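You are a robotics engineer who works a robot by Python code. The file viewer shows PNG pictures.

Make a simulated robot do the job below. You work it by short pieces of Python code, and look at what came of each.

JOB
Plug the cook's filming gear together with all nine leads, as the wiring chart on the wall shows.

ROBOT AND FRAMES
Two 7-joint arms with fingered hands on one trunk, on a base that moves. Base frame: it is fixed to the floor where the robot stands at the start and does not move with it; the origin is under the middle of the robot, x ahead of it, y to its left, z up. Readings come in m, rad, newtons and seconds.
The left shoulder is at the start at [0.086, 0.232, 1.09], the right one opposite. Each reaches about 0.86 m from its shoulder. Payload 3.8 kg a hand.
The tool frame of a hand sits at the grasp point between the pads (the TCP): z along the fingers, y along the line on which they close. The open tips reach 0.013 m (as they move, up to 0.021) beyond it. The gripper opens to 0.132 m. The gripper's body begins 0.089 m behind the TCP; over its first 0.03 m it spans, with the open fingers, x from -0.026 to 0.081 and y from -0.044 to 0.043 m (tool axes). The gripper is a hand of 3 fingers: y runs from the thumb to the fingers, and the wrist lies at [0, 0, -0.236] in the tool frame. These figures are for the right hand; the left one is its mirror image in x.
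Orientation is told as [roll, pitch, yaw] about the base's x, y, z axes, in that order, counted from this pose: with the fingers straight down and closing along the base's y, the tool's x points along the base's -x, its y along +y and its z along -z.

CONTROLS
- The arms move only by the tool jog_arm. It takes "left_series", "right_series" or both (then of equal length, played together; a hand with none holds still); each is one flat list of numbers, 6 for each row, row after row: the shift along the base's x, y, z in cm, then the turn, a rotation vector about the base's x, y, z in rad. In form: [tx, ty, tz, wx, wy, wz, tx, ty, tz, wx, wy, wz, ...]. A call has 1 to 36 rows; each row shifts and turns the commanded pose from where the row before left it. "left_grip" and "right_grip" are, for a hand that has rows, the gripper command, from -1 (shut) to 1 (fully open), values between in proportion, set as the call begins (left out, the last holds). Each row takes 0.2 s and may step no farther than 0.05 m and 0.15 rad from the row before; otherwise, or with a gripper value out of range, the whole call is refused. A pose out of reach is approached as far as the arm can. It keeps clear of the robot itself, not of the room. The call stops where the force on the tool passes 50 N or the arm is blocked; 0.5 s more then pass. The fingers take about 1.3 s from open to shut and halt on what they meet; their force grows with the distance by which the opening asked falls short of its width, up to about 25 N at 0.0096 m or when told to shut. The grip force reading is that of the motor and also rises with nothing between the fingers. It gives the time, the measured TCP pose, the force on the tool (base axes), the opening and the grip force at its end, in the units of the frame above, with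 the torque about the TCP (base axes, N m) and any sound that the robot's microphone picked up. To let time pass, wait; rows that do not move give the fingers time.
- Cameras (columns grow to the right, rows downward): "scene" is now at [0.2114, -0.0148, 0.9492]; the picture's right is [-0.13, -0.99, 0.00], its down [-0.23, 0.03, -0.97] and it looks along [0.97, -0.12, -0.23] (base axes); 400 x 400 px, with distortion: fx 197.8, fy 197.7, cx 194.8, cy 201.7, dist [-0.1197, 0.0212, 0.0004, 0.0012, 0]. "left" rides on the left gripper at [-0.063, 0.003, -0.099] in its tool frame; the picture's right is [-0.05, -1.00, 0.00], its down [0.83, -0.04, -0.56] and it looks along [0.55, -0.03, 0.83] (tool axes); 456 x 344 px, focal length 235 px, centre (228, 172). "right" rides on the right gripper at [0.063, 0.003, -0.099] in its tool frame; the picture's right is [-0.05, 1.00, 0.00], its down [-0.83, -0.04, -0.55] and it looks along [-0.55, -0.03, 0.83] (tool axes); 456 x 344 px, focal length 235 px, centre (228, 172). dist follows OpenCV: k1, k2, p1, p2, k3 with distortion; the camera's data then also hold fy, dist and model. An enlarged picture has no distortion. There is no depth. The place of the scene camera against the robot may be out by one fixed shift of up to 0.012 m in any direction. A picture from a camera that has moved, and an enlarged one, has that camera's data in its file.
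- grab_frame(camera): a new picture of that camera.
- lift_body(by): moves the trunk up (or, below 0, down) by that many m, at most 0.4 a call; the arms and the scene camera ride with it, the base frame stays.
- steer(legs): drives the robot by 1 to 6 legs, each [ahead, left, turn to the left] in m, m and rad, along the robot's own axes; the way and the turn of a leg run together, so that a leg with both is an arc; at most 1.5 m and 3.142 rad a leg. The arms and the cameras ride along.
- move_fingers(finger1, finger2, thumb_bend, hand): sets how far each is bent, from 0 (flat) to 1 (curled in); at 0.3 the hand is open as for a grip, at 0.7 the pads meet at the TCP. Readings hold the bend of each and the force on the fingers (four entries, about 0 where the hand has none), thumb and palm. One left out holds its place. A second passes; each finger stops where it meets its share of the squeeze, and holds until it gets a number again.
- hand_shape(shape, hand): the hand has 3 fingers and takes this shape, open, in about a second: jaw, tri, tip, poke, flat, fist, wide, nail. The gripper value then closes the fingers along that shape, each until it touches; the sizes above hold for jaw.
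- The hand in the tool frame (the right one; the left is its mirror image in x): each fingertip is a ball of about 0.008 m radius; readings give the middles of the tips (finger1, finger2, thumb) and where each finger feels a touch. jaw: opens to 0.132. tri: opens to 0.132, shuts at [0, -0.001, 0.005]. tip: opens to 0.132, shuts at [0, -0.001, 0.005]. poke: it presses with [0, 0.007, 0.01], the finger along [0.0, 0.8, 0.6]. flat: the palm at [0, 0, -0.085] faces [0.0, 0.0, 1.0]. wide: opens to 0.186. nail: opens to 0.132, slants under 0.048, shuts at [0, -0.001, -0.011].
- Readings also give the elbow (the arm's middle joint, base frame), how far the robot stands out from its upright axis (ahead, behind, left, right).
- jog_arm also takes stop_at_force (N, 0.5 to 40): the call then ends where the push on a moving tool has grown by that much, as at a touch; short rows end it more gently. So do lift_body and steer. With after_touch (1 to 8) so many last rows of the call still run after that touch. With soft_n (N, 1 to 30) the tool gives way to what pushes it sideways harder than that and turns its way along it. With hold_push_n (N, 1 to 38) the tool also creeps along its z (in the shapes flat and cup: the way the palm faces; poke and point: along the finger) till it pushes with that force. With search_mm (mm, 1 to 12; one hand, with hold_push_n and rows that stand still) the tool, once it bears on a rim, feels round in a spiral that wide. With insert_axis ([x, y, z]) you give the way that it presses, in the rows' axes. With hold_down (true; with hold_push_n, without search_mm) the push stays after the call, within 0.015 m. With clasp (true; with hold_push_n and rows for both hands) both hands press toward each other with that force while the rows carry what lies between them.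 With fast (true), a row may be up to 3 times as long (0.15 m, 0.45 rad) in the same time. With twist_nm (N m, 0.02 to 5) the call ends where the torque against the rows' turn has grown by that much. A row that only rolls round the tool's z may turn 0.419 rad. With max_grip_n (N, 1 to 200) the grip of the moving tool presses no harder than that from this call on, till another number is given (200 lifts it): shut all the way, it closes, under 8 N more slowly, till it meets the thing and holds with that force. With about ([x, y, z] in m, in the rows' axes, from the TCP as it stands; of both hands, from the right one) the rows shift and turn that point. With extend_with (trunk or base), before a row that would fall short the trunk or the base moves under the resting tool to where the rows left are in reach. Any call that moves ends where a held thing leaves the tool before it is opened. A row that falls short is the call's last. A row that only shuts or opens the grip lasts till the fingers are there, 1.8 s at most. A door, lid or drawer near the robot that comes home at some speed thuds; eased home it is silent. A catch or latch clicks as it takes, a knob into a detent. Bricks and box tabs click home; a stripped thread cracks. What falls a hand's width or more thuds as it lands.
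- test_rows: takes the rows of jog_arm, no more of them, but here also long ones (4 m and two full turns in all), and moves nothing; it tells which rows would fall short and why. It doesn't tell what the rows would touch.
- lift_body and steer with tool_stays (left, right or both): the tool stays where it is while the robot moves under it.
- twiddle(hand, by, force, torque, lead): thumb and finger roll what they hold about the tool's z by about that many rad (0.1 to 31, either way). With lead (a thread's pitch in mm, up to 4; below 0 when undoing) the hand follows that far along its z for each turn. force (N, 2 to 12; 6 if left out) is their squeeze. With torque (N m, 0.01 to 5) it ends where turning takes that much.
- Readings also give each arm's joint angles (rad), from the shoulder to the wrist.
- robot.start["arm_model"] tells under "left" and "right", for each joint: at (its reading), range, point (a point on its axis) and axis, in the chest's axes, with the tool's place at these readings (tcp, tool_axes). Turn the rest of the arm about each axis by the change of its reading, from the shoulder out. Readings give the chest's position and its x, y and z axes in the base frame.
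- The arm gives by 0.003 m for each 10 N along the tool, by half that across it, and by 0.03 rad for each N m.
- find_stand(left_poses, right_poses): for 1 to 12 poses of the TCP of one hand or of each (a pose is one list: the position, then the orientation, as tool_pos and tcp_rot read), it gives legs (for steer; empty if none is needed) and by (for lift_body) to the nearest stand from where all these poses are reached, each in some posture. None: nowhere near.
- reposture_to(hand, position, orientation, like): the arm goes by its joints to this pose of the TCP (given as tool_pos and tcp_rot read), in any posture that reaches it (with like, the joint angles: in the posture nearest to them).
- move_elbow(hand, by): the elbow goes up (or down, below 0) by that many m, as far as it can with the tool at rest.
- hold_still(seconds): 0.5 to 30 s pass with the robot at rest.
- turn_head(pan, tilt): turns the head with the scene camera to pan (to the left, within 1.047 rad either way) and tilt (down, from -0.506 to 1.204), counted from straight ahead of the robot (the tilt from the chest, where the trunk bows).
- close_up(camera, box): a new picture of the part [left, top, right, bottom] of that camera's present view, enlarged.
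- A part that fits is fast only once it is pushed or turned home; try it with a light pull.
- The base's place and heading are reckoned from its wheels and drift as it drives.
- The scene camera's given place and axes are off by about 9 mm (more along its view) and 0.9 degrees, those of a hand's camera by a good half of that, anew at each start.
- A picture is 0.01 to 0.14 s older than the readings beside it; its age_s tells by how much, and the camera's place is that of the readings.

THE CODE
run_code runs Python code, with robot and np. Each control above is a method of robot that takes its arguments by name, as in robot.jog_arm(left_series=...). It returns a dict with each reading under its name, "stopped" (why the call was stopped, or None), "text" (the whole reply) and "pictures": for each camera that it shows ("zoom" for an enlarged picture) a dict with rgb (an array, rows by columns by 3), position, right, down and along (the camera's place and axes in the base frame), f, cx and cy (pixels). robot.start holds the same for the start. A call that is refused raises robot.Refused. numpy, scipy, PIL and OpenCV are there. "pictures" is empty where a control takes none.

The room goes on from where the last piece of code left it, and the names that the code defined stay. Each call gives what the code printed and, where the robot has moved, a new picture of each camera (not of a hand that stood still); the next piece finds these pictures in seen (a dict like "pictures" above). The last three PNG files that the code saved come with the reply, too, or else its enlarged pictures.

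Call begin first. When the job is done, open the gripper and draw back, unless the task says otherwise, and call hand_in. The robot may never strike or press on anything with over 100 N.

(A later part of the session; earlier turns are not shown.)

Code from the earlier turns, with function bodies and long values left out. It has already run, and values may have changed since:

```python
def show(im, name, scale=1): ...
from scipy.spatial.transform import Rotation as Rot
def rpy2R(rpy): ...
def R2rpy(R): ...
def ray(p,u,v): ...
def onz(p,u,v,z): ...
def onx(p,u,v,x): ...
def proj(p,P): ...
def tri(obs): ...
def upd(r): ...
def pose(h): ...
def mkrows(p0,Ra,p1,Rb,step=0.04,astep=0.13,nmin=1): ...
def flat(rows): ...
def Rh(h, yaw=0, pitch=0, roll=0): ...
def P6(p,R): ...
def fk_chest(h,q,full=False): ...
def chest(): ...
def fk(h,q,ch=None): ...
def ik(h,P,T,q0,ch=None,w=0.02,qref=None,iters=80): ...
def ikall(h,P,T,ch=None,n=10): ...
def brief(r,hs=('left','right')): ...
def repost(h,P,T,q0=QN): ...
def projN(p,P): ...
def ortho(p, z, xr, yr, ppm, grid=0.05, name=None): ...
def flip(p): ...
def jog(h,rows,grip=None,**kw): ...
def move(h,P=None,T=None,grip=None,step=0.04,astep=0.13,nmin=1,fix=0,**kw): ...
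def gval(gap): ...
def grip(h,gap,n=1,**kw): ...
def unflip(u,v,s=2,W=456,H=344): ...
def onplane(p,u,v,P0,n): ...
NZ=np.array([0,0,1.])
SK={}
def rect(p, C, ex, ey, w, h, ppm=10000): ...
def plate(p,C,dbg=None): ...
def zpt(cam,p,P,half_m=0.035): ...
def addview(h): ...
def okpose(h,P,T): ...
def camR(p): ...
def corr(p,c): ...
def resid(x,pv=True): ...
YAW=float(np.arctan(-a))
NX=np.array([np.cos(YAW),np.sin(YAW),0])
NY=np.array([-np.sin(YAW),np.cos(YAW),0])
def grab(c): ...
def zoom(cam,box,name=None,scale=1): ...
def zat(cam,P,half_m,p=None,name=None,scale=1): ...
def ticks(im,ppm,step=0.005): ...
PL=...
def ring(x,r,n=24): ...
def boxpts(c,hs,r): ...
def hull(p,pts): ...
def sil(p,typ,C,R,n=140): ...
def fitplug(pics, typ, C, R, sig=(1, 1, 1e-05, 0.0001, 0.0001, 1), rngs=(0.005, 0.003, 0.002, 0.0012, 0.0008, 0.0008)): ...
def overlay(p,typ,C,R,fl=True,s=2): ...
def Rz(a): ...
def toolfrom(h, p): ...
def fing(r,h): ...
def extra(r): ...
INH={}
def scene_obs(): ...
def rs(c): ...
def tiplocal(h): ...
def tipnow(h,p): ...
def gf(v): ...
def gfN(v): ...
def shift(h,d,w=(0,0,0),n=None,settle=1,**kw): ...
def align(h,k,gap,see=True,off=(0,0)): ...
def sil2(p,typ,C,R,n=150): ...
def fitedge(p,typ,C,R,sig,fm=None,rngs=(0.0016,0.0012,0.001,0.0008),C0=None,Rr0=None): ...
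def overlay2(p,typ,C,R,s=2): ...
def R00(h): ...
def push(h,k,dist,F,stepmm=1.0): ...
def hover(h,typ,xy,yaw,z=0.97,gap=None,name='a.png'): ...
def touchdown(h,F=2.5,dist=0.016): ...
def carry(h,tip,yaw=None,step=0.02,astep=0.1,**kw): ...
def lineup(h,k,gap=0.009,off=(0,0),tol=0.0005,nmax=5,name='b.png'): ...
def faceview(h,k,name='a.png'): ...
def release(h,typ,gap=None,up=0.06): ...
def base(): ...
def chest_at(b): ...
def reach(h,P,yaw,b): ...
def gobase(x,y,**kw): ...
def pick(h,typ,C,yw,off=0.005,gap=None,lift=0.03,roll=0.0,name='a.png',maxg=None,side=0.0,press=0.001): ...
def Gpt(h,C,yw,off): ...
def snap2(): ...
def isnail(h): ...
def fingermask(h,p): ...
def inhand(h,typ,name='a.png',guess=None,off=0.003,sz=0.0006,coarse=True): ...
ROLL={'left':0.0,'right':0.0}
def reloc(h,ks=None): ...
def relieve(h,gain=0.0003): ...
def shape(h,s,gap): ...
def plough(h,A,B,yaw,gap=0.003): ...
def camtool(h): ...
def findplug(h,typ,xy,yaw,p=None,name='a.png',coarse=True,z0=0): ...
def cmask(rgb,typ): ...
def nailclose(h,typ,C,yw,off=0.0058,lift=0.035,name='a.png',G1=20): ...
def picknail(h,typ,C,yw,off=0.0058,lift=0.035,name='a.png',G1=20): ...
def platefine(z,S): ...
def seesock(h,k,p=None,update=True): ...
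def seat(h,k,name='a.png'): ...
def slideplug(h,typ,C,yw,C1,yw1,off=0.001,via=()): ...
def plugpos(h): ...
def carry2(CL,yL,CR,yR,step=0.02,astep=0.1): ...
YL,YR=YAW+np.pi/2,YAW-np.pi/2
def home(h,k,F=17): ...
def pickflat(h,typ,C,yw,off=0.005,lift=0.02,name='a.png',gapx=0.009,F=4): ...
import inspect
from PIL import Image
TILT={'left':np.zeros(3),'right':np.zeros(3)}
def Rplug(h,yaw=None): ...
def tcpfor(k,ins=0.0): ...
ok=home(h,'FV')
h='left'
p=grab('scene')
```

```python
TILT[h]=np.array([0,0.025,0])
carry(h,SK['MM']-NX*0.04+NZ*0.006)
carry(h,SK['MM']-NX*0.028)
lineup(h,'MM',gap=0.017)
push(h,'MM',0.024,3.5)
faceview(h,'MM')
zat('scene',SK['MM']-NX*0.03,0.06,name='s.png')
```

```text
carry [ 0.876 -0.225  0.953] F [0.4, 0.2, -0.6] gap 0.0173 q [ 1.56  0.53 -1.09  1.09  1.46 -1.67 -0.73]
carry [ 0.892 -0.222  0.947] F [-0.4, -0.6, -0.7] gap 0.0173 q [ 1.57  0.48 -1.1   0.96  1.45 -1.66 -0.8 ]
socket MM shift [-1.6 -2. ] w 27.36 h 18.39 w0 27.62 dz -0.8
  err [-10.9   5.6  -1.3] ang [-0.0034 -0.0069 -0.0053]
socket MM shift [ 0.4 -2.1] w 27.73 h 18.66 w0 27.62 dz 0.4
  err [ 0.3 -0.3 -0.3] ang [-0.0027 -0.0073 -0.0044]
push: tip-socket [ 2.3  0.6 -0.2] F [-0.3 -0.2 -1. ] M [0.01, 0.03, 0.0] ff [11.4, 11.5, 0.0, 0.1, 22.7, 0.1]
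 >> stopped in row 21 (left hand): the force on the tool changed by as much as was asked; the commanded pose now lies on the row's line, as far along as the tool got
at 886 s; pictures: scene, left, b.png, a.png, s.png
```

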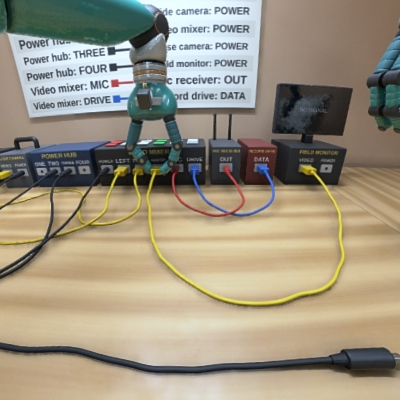

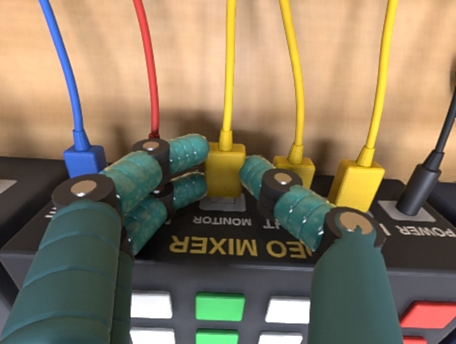

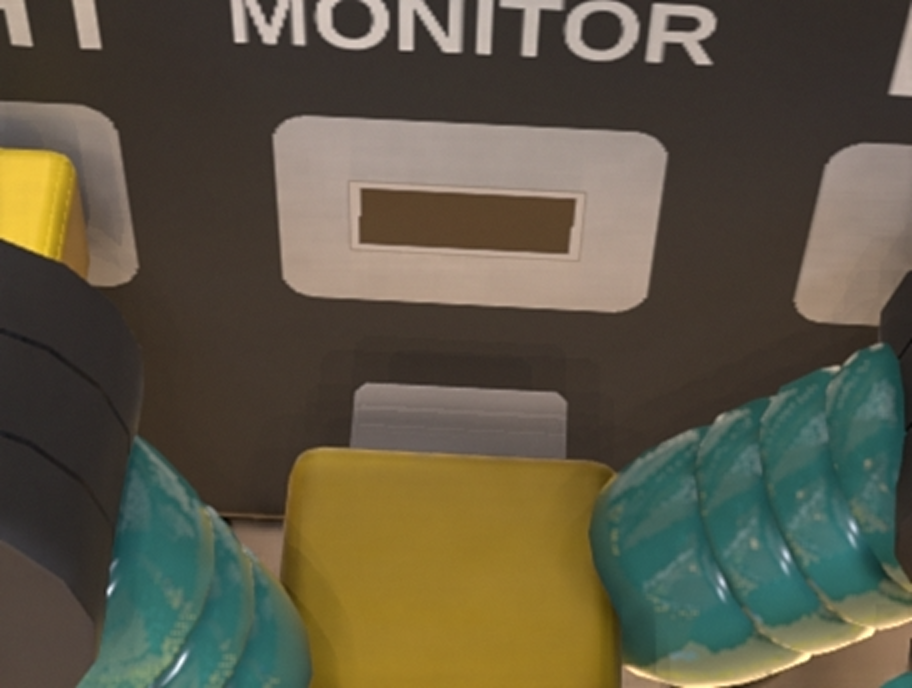

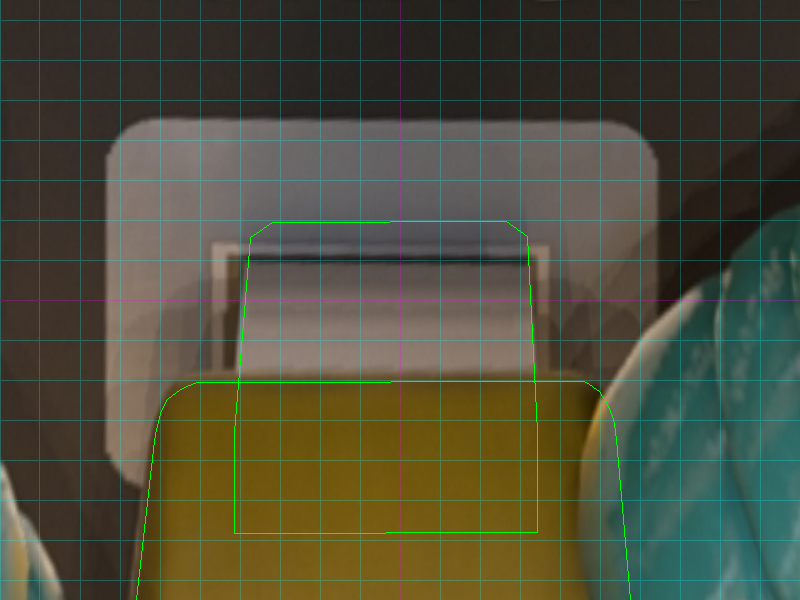

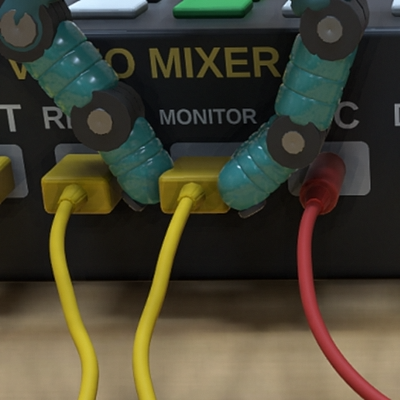

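```python
ok=home(h,'MM');print(ok)
if ok: r=push(h,'MM',0.008,13)
faceview(h,'MM',name='b.png')
zat('scene',SK['MM']-NX*0.03,0.06,name='s.png')
```

```text
side load [-0.7  0.  -0.6]
push: tip-socket [ 6.7  1.4 -0.3] F [-3.3  0.4 -0.5] M [0.01, -0.07, -0.08] ff [11.1, 13.2, 0.1, 0.0, 23.6, 0.0]
 >> stopped in row 10 (left hand): the force on the tool changed by as much as was asked; the commanded pose now lies on the row's line, as far along as the tool got
side load [-3.7  0.6 -0.5]
push: tip-socket [ 7.1 -0.6 -1.9] F [-11.4   3.4   2.7] M [-0.05, -0.27, -0.24] ff [11.4, 18.8, 0.1, 0.0, 25.7, 0.1]
 >> stopped in row 8 (left hand): the force on the tool changed by as much as was asked; the commanded pose now lies on the row's line, as far along as the tool got
False
at 892 s; pictures: scene, left, b.png, s.png
```

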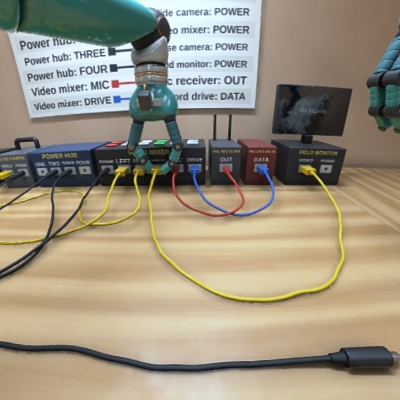

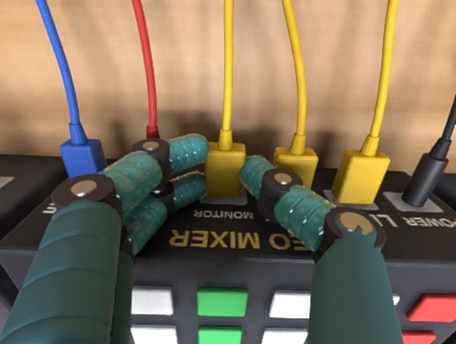

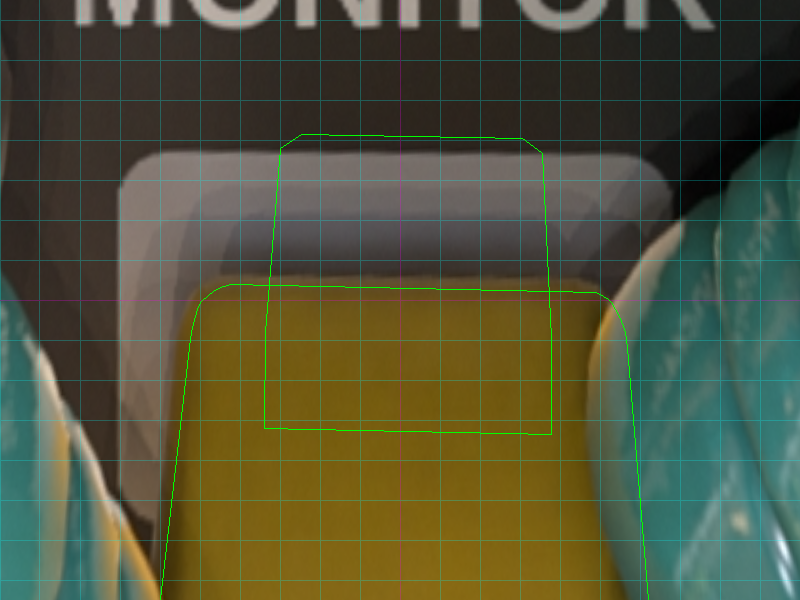

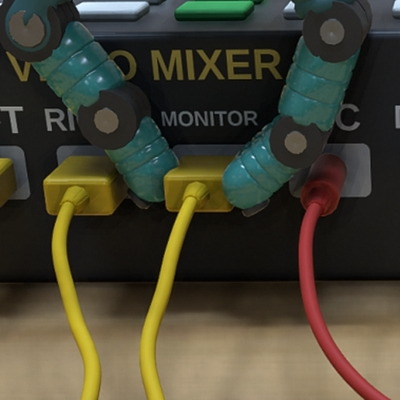

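```python
r=shift(h,-NX*0.0028+NY*0.0005+NZ*0.0005,settle=2);fing(r,h)
r=grip(h,0.0235,n=2);fing(r,h)
r=shift(h,-NX*0.003,settle=2);fing(r,h)
r=jog(h,[[0]*6]*4,grip=-1,max_grip_n=25);fing(r,h)
relieve(h)
r=push(h,'MM',0.012,18)
faceview(h,'MM',name='b.png')
```

```text
gap 0.0176 gf 25.2 ff [11.7, 16.2, 0.1, 0.1, 24.1, 0.0] tips [[-0.0124, 0.0157, 0.0038], [0.0122, 0.0156, 0.0039], [0.0001, -0.0171, 0.0039]] F [-2.6, 0.8, -2.6]
 gap 0.0227 gf 0.0 ff [0.3, 2.9, 0.0, 0.1, 4.1, 0.0] tips [[-0.012, 0.0183, 0.0054], [0.011, 0.0168, 0.0044], [0.0003, -0.019, 0.0022]] F [-1.9, -1.6, -0.9]
 gap 0.0235 gf 0.0 ff [0.0, 0.1, 0.0, 0.0, 3.1, 0.0] tips [[-0.012, 0.0183, 0.0054], [0.0119, 0.0181, 0.0032], [-0.0001, -0.0193, 0.0028]] F [1.7, -2.0, 1.0]
 gap 0.0175 gf 25.0 ff [11.2, 11.2, 0.0, 0.0, 21.7, 0.0] tips [[-0.0119, 0.0149, 0.0045], [0.0123, 0.016, 0.0054], [0.0, -0.0166, 0.0026]] F [-2.5, -1.5, 0.1]
side load [-1.8 -0.6 -0.1]
push: tip-socket [ 5.   1.4 -0.1] F [-7.6  1.1  0. ] M [-0.06, -0.04, -0.1] ff [12.4, 13.0, 0.0, 0.0, 23.7, 0.1]
 >> heard: snap | stopped in row 11 (left hand): the force on the tool changed by as much as was asked; the commanded pose now lies on the row's line, as far along as the tool got
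at 900 s; pictures: scene, b.png
```

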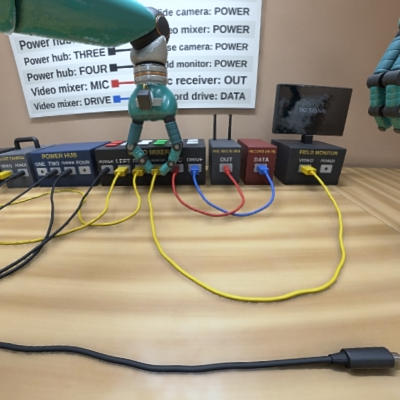

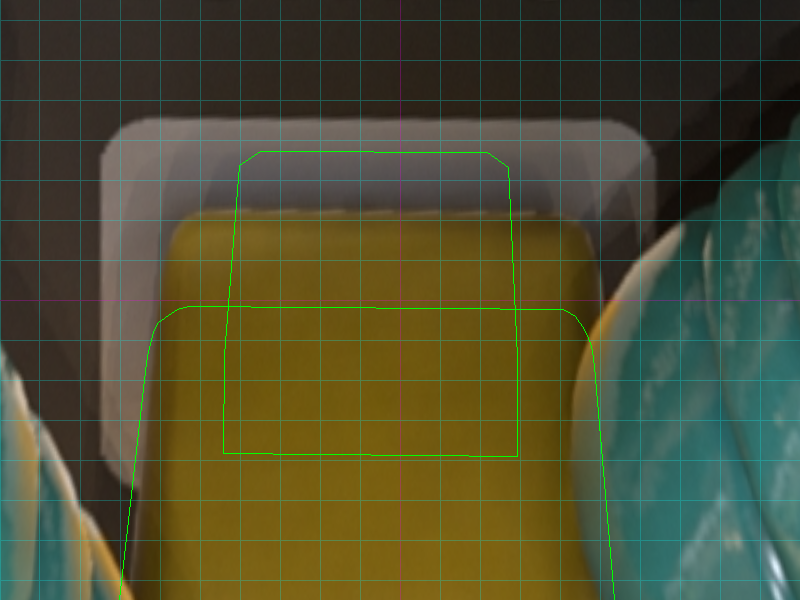

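```python
release(h,'yellow',gap=0.0235)
TILT[h]=np.zeros(3)
faceview(h,'MM',name='c.png')
r=move('left',[0.78,-0.03,1.06],Rh('left',YAW))
r=move('right',[0.78,-0.66,1.06],Rh('right',YAW))
gobase(0.16,-0.11)
print(pose('left')[0],pose('right')[0],base())
r=move('left',[0.57,0.2,1.06],Rh('left',YAW))
r=move('right',[0.60,-0.42,1.06],Rh('right',YAW))
a=ortho(grab('left'),0.905,(0.48,0.72),(0.03,0.34),2500,0.05,'a.png')
b=ortho(grab('right'),0.905,(0.50,0.74),(-0.60,-0.29),2500,0.05,'b.png')
```

```text
gap 0.0216 gf 0.0 ff [0.2, 1.0, 0.1, 0.0, 3.4, 0.1] tips [[-0.012, 0.0169, 0.0048], [0.012, 0.0173, 0.0054], [-0.0005, -0.019, 0.0028]] F [-3.0, -1.2, 0.3]
 gap 0.0228 gf 0.1 ff [0.0, 0.1, 0.0, 0.0, 0.0, 0.0] tips [[-0.0115, 0.0198, 0.0046], [0.0117, 0.0193, 0.0058], [0.0001, -0.0196, 0.0033]] F [-0.2, -0.1, -1.3]
base [0.1612, -0.1089, 0.069] None
[0.6175 0.1977 1.0617] [ 0.6147 -0.4319  1.0589] [ 0.1612 -0.1089  0.069 ]
at 911 s; pictures: scene, right, left, c.png, a.png, b.png
```

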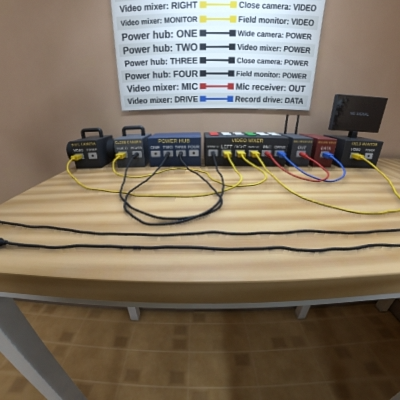

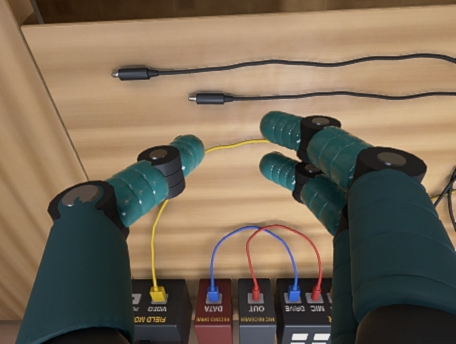

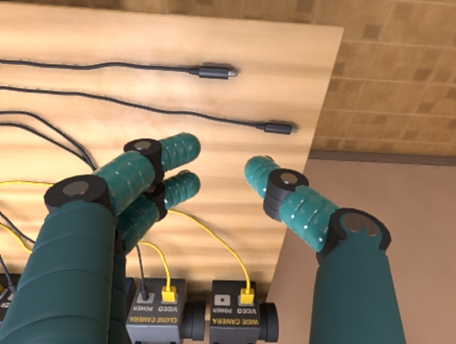

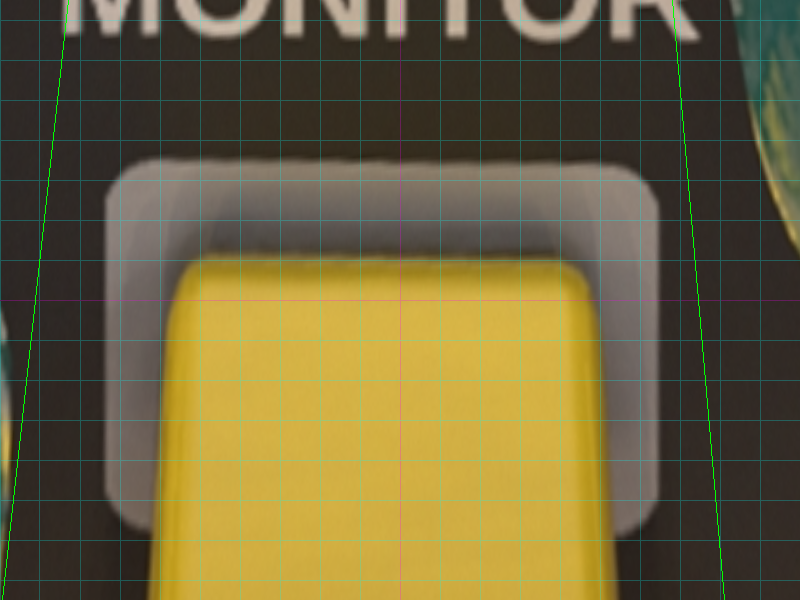

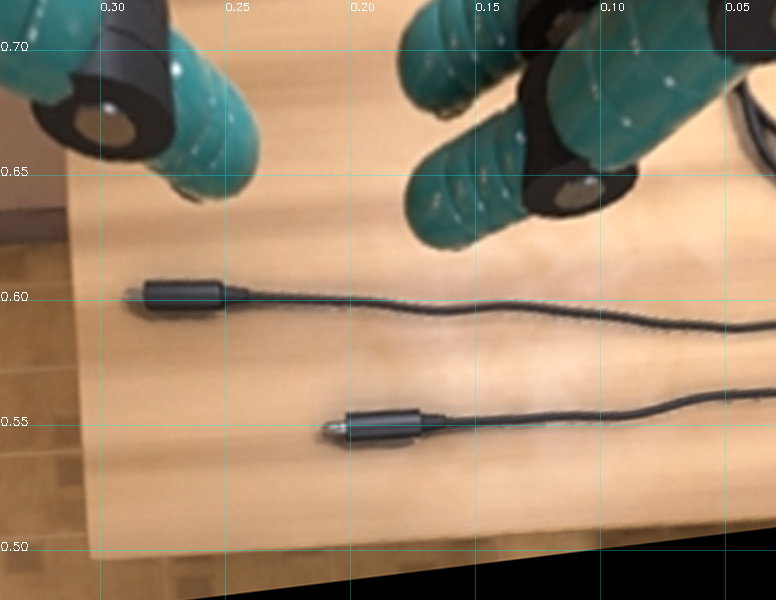

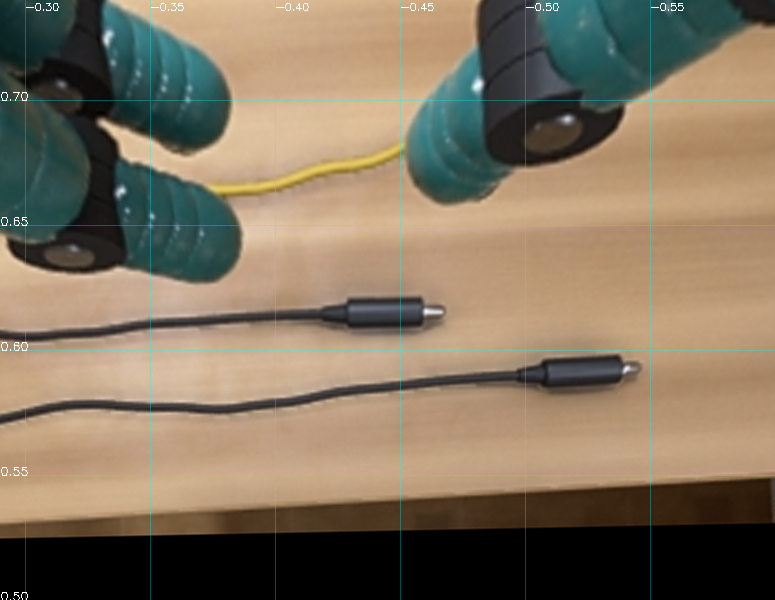

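```python
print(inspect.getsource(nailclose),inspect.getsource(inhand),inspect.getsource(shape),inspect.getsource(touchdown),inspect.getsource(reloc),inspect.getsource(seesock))
print({k:v for k,v in PL['black'].items() if np.isscalar(v)})
CR,ywR=hover('right','black',(0.592,-0.523),-1.50,name='b.png')
CL,ywL=hover('left','black',(0.55,0.187),1.62,name='a.png')
```

```text
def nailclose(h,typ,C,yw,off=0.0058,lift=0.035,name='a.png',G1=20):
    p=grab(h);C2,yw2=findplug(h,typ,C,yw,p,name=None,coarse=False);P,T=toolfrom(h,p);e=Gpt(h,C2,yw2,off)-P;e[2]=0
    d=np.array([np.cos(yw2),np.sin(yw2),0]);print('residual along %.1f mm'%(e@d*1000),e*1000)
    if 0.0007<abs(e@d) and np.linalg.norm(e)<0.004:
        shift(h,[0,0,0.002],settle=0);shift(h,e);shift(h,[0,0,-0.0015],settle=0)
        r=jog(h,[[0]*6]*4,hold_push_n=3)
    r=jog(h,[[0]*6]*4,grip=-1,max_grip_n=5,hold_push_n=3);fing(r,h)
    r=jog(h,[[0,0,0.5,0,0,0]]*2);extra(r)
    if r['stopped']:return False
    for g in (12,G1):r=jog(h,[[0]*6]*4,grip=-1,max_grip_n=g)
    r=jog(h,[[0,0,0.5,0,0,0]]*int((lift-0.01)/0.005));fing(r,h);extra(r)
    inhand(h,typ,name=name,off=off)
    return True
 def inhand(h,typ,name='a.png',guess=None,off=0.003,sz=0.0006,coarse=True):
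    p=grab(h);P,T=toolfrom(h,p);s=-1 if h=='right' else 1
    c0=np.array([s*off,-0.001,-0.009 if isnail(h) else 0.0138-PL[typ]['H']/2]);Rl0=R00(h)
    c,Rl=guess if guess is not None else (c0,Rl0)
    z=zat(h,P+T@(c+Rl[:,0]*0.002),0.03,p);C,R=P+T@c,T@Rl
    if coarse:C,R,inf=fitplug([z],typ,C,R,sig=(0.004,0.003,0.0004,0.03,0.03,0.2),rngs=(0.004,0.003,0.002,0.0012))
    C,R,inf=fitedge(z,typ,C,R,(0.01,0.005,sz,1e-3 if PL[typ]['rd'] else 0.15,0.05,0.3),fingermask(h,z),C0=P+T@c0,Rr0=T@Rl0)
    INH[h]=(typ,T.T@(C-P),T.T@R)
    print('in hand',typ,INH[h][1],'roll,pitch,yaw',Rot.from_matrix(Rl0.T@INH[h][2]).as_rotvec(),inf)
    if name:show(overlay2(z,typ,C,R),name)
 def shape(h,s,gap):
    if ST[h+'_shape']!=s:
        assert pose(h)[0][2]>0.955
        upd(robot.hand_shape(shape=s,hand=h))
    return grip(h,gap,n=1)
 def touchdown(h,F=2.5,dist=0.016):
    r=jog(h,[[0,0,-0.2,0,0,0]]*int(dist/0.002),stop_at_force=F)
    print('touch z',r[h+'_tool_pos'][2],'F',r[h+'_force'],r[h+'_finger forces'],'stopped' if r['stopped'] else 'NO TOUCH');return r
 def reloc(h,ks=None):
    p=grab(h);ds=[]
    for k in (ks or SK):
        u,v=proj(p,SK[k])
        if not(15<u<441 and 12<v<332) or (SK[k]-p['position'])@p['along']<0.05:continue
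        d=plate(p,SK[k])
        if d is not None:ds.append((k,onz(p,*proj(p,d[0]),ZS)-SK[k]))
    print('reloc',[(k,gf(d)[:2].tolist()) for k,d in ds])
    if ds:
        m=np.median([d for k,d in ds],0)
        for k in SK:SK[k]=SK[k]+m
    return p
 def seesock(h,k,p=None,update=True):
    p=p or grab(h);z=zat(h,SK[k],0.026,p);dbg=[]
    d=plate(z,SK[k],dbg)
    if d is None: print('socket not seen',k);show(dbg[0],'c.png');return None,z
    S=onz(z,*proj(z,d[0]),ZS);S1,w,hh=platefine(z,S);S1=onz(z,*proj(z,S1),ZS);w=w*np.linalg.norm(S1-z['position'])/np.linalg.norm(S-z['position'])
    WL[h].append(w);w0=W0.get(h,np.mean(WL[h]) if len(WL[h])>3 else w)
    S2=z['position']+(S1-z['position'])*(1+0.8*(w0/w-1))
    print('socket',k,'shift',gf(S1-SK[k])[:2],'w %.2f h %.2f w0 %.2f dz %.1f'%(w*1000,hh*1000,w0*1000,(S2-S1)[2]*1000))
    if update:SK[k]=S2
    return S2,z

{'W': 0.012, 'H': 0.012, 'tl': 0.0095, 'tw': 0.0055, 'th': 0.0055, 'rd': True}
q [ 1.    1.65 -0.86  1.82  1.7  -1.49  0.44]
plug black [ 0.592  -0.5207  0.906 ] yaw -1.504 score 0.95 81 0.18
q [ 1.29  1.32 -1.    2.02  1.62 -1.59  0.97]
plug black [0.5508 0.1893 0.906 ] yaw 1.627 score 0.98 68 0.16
at 917 s; pictures: scene, right, left, b.png, a.png
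```

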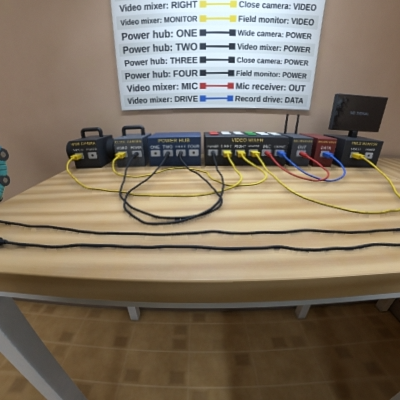

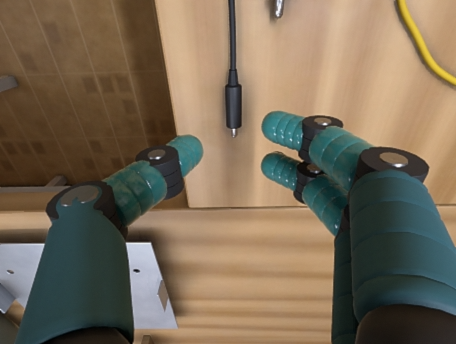

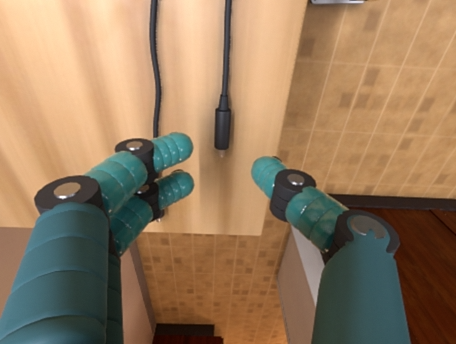

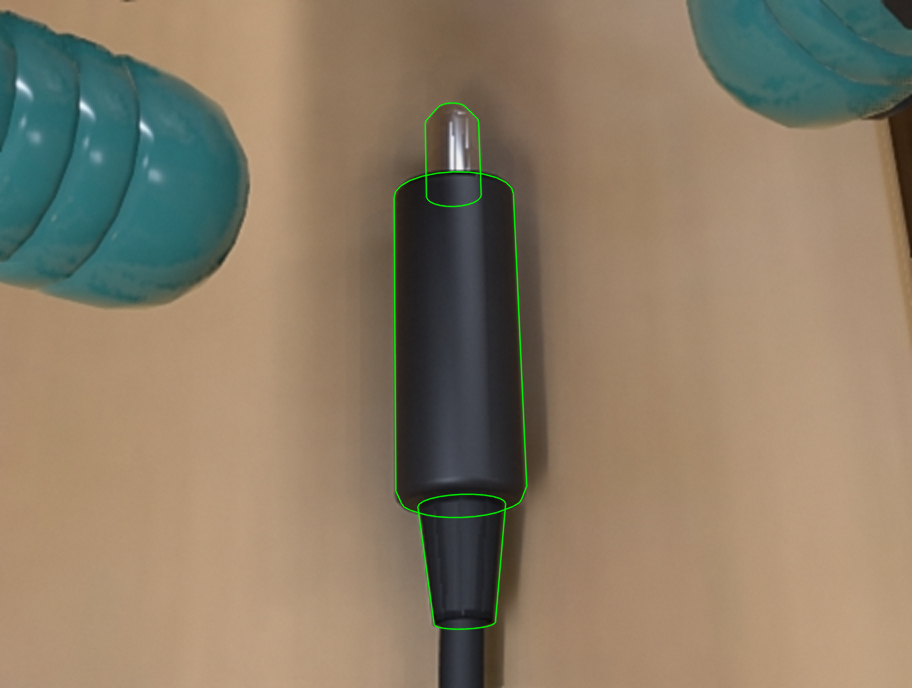

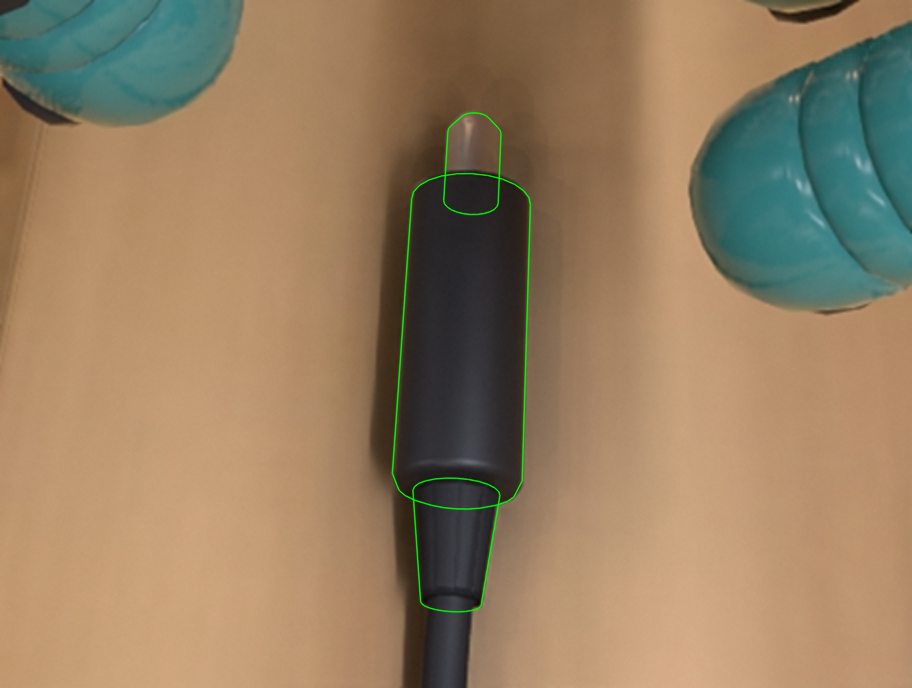

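```python
ok=picknail('left','black',CL,ywL,off=0.006,lift=0.025,name='a.png');print(ok)
```

```text
plug black [0.5489 0.1871 0.906 ] yaw 1.671 score 0.00 91 0.43
touch z 0.8967 F [-0.4, 0.6, 1.6] [0.2, 0.1, 0.0, 0.1, 0.2, 0.0] stopped
down 0.8966 [[-0.0119, 0.0168, -0.003], [0.0112, 0.0179, -0.0031], [-0.0001, -0.0189, -0.0031]]
plug black [0.5499 0.1874 0.906 ] yaw 1.625 score 0.00 93 0.36
residual along 1.7 mm [0.3641 1.7527 0.    ]
 gap 0.0096 gf 5.1 ff [1.8, 2.3, 0.0, 0.0, 2.3, 0.0] tips [[-0.0122, 0.011, -0.0109], [0.0113, 0.0111, -0.0112], [0.0003, -0.0141, -0.013]] F [0.8, 1.2, 0.7]
 gap 0.0058 gf 19.7 ff [7.9, 7.8, 0.0, 0.0, 16.1, 0.0] tips [[-0.0117, 0.0101, -0.0114], [0.0115, 0.0095, -0.0111], [-0.0001, -0.0119, -0.0113]] F [-0.5, 0.5, 0.2]
in hand black [ 0.0077  0.0006 -0.009 ] roll,pitch,yaw [ 0.     -0.0219  0.0287] {'n': 67, 'rms': 0.14, 'sd': array([0.0006, 0.0001, 0.0006, 0.001 , 0.0201, 0.0054])}
True
at 935 s; pictures: scene, left, a.png
```

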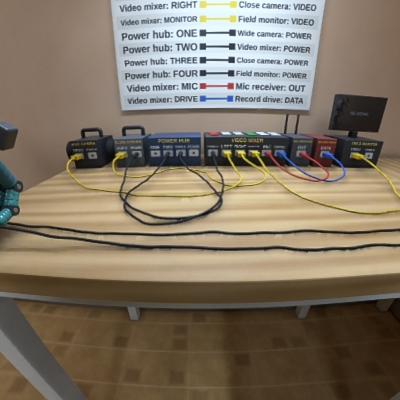

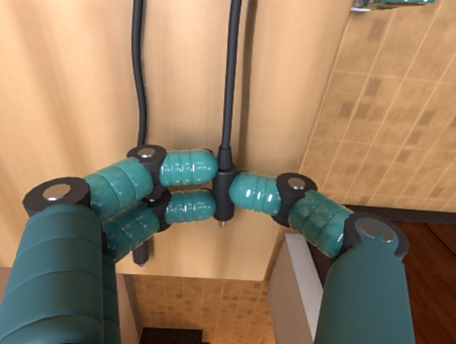

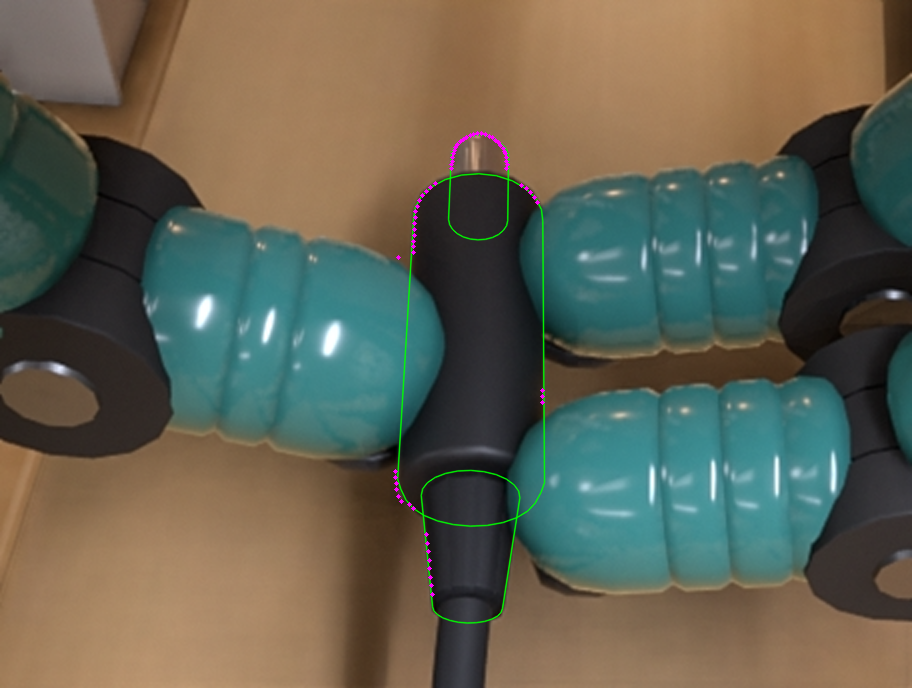

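```python
CR,ywR=findplug('right','black',CR,ywR,name=None)
ok=picknail('right','black',CR,ywR,off=0.0055,lift=0.025,name='a.png');print(ok)
```

```text
plug black [ 0.5923 -0.5196  0.906 ] yaw -1.507 score 0.93 86 0.2
plug black [ 0.5921 -0.5192  0.906 ] yaw -1.506 score 0.00 92 0.15
touch z 0.898 F [0.4, -0.2, 1.5] [0.5, 0.0, 0.0, 0.0, 0.4, 0.1] stopped
down 0.8978 [[0.012, 0.0165, -0.0031], None, [0.0002, -0.019, -0.0031]]
plug black [ 0.5917 -0.5178  0.906 ] yaw -1.495 score 0.00 113 0.27
residual along -1.4 mm [-0.2234  1.4029  0.    ]
 gap 0.0089 gf 5.2 ff [1.8, 2.4, 0.1, 0.0, 3.3, 0.0] tips [[0.0114, 0.0112, -0.011], [-0.0119, 0.0108, -0.0108], [-0.001, -0.0122, -0.0126]] F [1.0, -0.4, 2.0]
 gap 0.0047 gf 20.3 ff [8.0, 9.0, 0.1, 0.0, 17.2, 0.0] tips [[0.012, 0.0091, -0.0111], [-0.0116, 0.0097, -0.0111], [0.0, -0.0119, -0.0133]] F [0.5, 0.5, -0.1]
in hand black [-0.0074 -0.002  -0.0088] roll,pitch,yaw [-0.     -0.0006 -0.0864] {'n': 86, 'rms': 0.13, 'sd': array([0.0005, 0.0001, 0.0005, 0.001 , 0.0187, 0.005 ])}
True
at 951 s; pictures: scene, right, a.png
```

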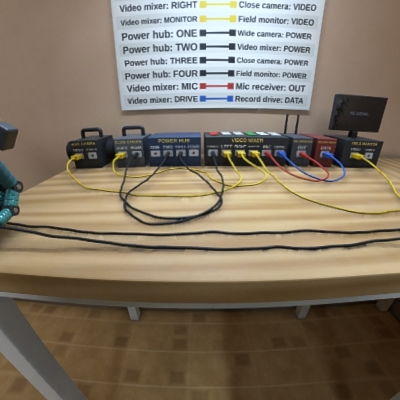

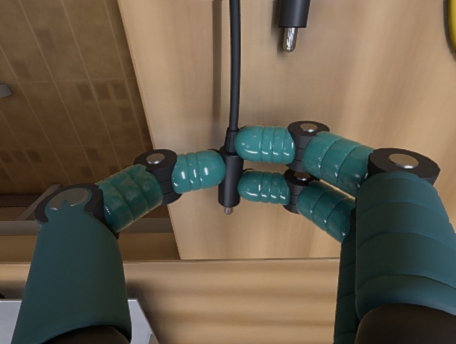

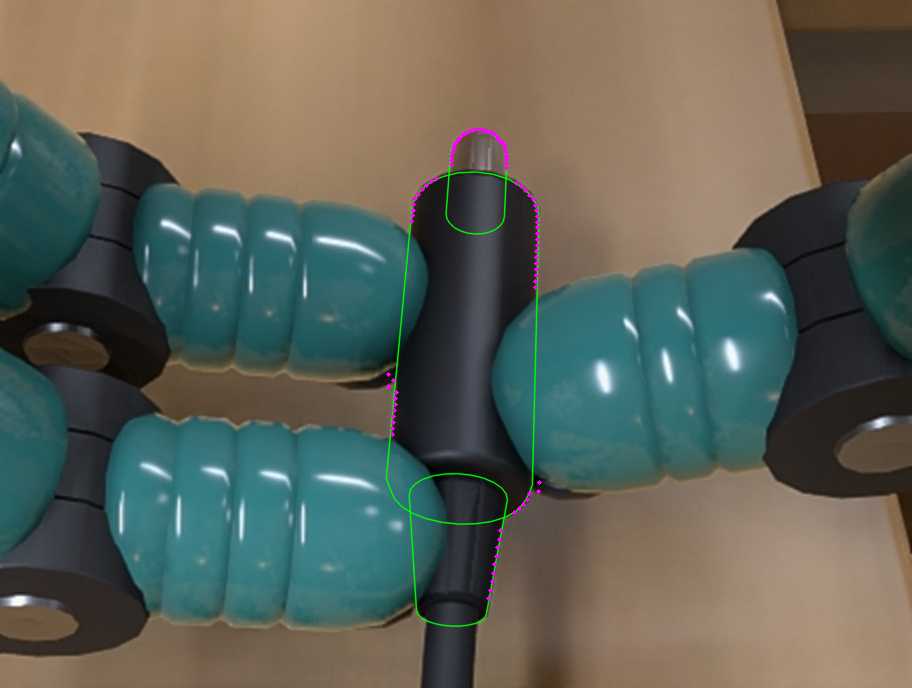

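```python
r=carry2([0.55,0.185,0.97],YL,[0.592,-0.513,0.97],YR)
r=carry2([0.555,0.195,1.02],YL,[0.597,-0.503,1.02],YR)
r=carry2([0.605,0.215,1.02],YL,[0.65,-0.48,1.02],YR)
gobase(0.32,-0.24)
print(plugpos('left'),plugpos('right'))
p=grab('scene'); Image.fromarray(p['rgb']).resize((1000,1000),Image.BICUBIC).save('s.png')
```

```text
left [0.552 0.184 0.971] err 0.0021 F [0.1, 0.1, -1.3] gap 0.0056 20.2 q [ 1.27  1.3  -1.01  2.02  1.61 -1.57  0.97]
right [ 0.592 -0.515  0.968] err 0.0029 F [0.6, -0.4, 0.1] gap 0.0047 19.9 q [ 0.99  1.6  -0.84  1.83  1.66 -1.5   0.42]
span 0.7004398677281349
left [0.554 0.195 1.021] err 0.0018 F [-0.9, -0.2, 0.1] gap 0.0049 13.9 q [ 1.35  1.34 -0.96  1.98  1.7  -1.66  0.93]
right [ 0.599 -0.502  1.023] err 0.0034 F [-0.1, 0.4, -0.1] gap 0.0047 19.7 q [ 1.1   1.58 -0.79  1.81  1.71 -1.64  0.45]
span 0.6985531645140732
left [0.605 0.215 1.02 ] err 0.0007 F [-0.1, 0.3, -0.4] gap 0.005 14.0 q [ 1.37  1.25 -0.97  1.75  1.66 -1.68  0.78]
right [ 0.649 -0.481  1.02 ] err 0.0011 F [0.9, 0.3, -0.9] gap 0.0047 20.1 q [ 1.19  1.4  -0.82  1.64  1.62 -1.7   0.44]
span 0.6972928770569429
base [0.3166, -0.2344, 0.069] None
[0.7627 0.0849 1.0198] [ 0.8069 -0.6083  1.0198]
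at 958 s; pictures: scene, right, left, s.png
```

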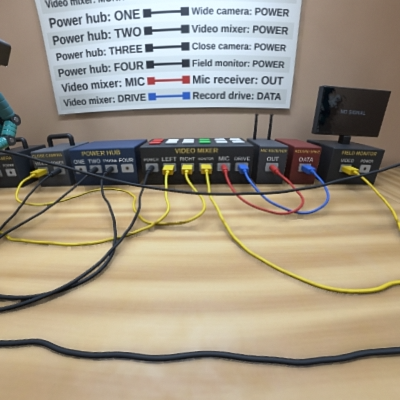

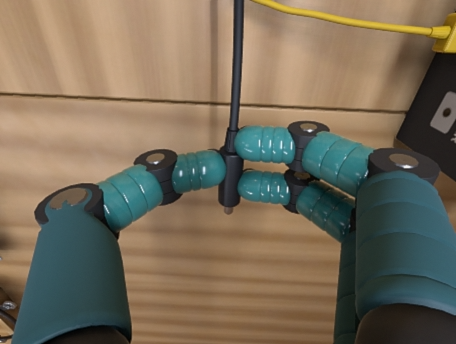

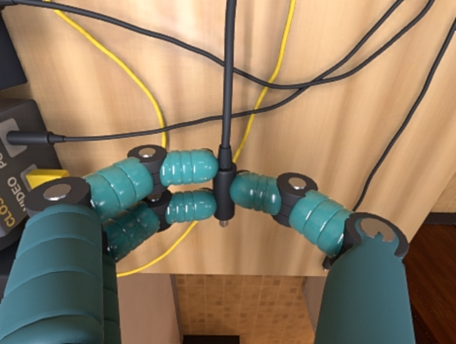

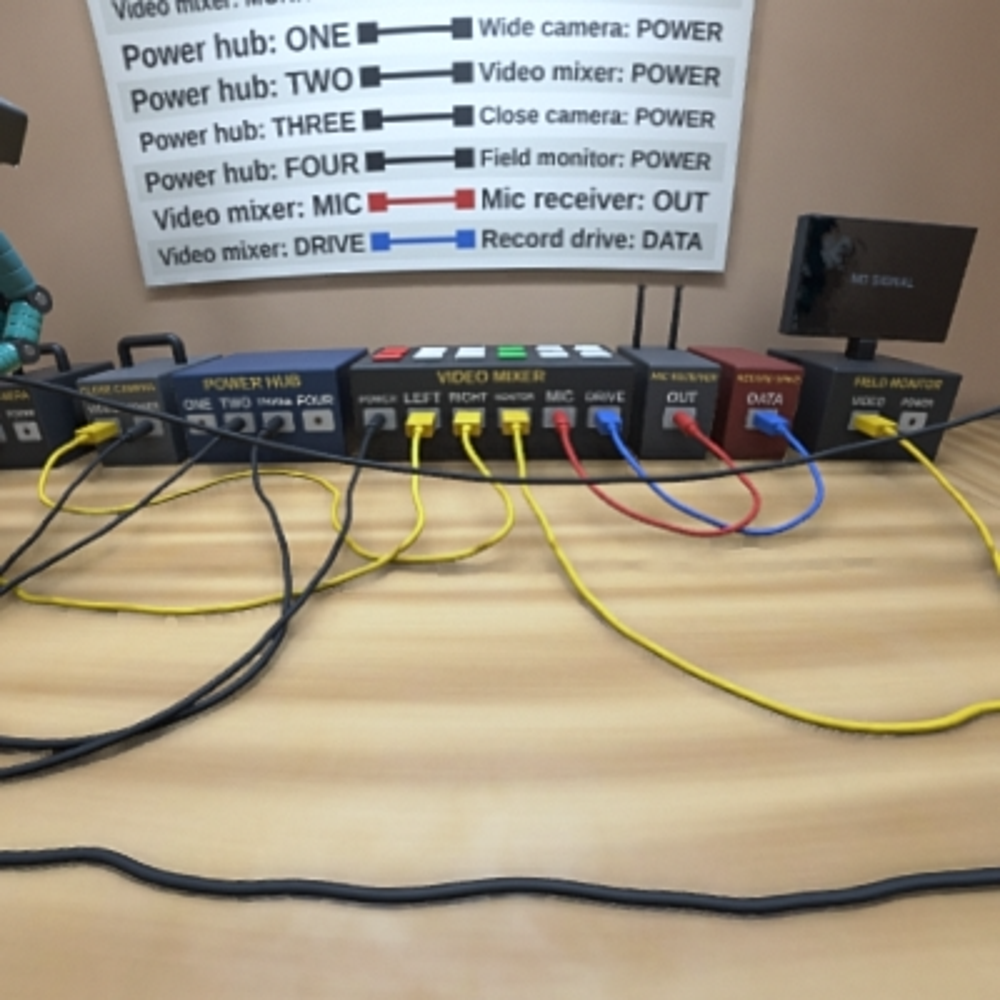

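```python
r=carry2([0.80,0.0,0.99],0.9,[0.84,-0.60,0.99],-0.8)
r=carry2([0.825,-0.055,0.97],YAW+0.1,[0.855,-0.595,0.97],YAW-0.1)
h='left'
carry(h,SK['H4']-NX*0.075+NZ*0.02)
p=reloc(h)
inhand(h,'black',guess=INH[h][1:],coarse=False,off=0.0075)
ROLL[h]=0.17
carry(h,SK['H4']-NX*0.045+NZ*0.006)
zat('scene',SK['H4']-NX*0.04,0.08,name='s.png',scale=2)
```

```text
left [ 0.801 -0.     0.989] err 0.0014 F [-0.4, 0.5, -0.9] gap 0.005 14.1 q [ 1.42  0.99 -1.02  1.64  1.56 -1.69  0.16]
right [ 0.84  -0.602  0.989] err 0.0021 F [0.0, 0.0, -0.7] gap 0.0046 19.7 q [ 1.19  1.3  -0.85  1.52  1.55 -1.69 -0.31]
span 0.6032309649839951
left [ 0.825 -0.053  0.972] err 0.0026 F [-0.3, -0.9, 0.2] gap 0.0052 14.1 q [ 1.47  0.84 -1.09  1.51  1.52 -1.67 -0.54]
right [ 0.857 -0.594  0.97 ] err 0.0026 F [0.5, -0.8, -0.2] gap 0.0046 20.4 q [ 1.2   1.26 -0.88  1.47  1.52 -1.65 -1.1 ]
span 0.5410480652170417
carry [ 0.83  -0.061  0.948] F [-0.3, 0.2, -0.3] gap 0.0052 q [ 1.47  0.78 -1.11  1.42  1.5  -1.65 -0.66]
reloc [('H4', [3.9, -5.3])]
in hand black [ 0.0066 -0.0001 -0.0092] roll,pitch,yaw [-0.     -0.0199  0.0069] {'n': 70, 'rms': 0.23, 'sd': array([0.0007, 0.0001, 0.0006, 0.001 , 0.023 , 0.0073])}
carry [ 0.866 -0.063  0.936] F [0.1, -0.8, -0.8] gap 0.0052 q [ 1.56  0.61 -1.21  1.15  1.4  -1.71 -0.74]
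at 964 s; pictures: scene, right, left, a.png, s.png
```

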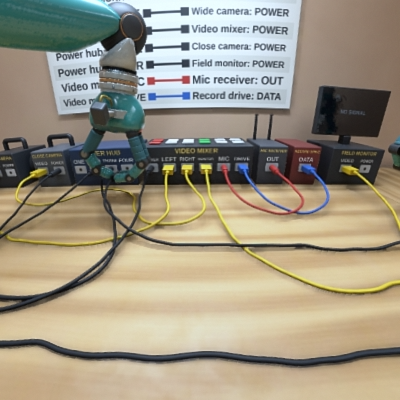

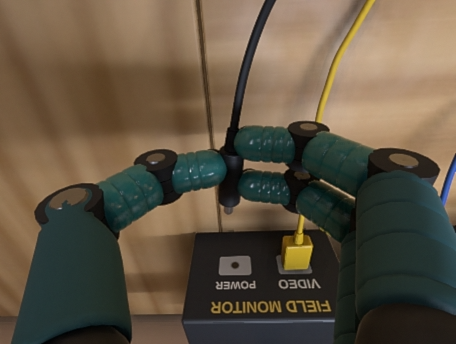

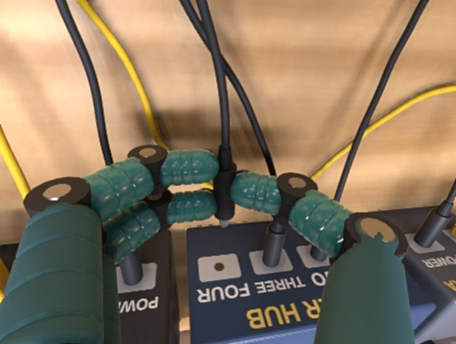

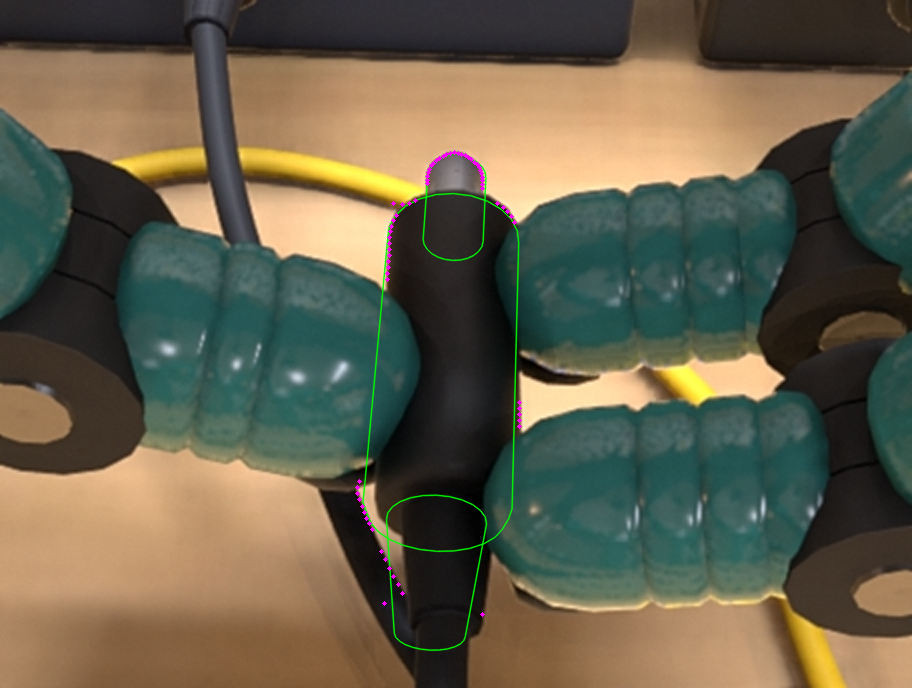

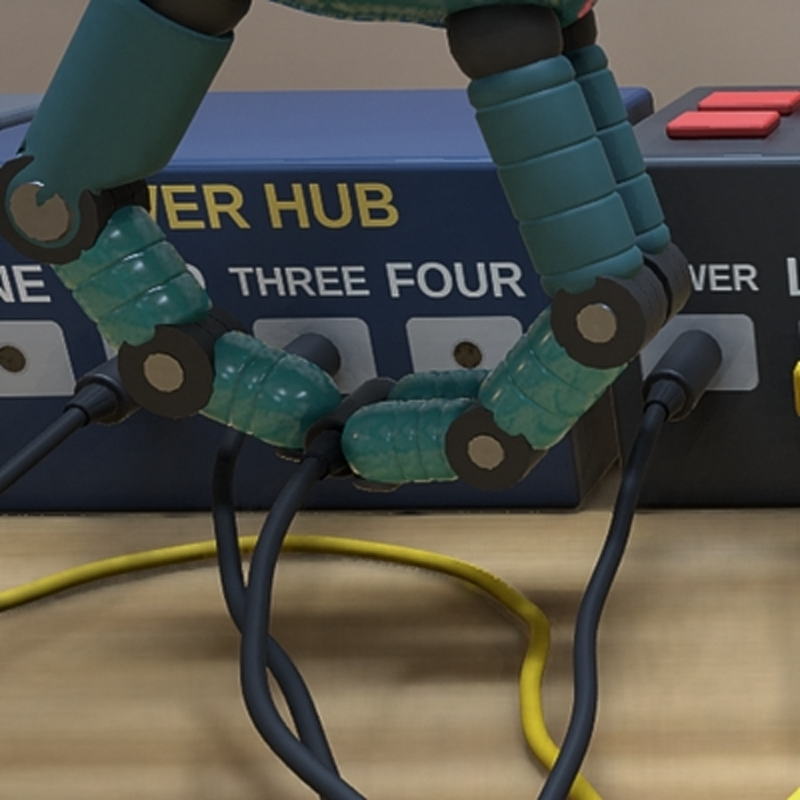

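```python
carry(h,SK['H4']-NX*0.07+NZ*0.022-NY*0.032)
Rl=R00(h)@Rot.from_rotvec([0,-0.0219,0.0287]).as_matrix()
inhand(h,'black',guess=(np.array([0.0077,0.0003,-0.009]),Rl),coarse=False,off=0.0075)
```

```text
carry [ 0.844 -0.095  0.951] F [-0.2, -0.5, -0.2] gap 0.0052 q [ 1.57  0.6  -1.19  1.26  1.42 -1.75 -0.61]
in hand black [ 0.0074  0.0003 -0.0089] roll,pitch,yaw [ 0.     -0.0035  0.0427] {'n': 70, 'rms': 0.12, 'sd': array([0.0006, 0.0001, 0.0006, 0.001 , 0.0191, 0.0052])}
at 965 s; pictures: scene, left, a.png
```

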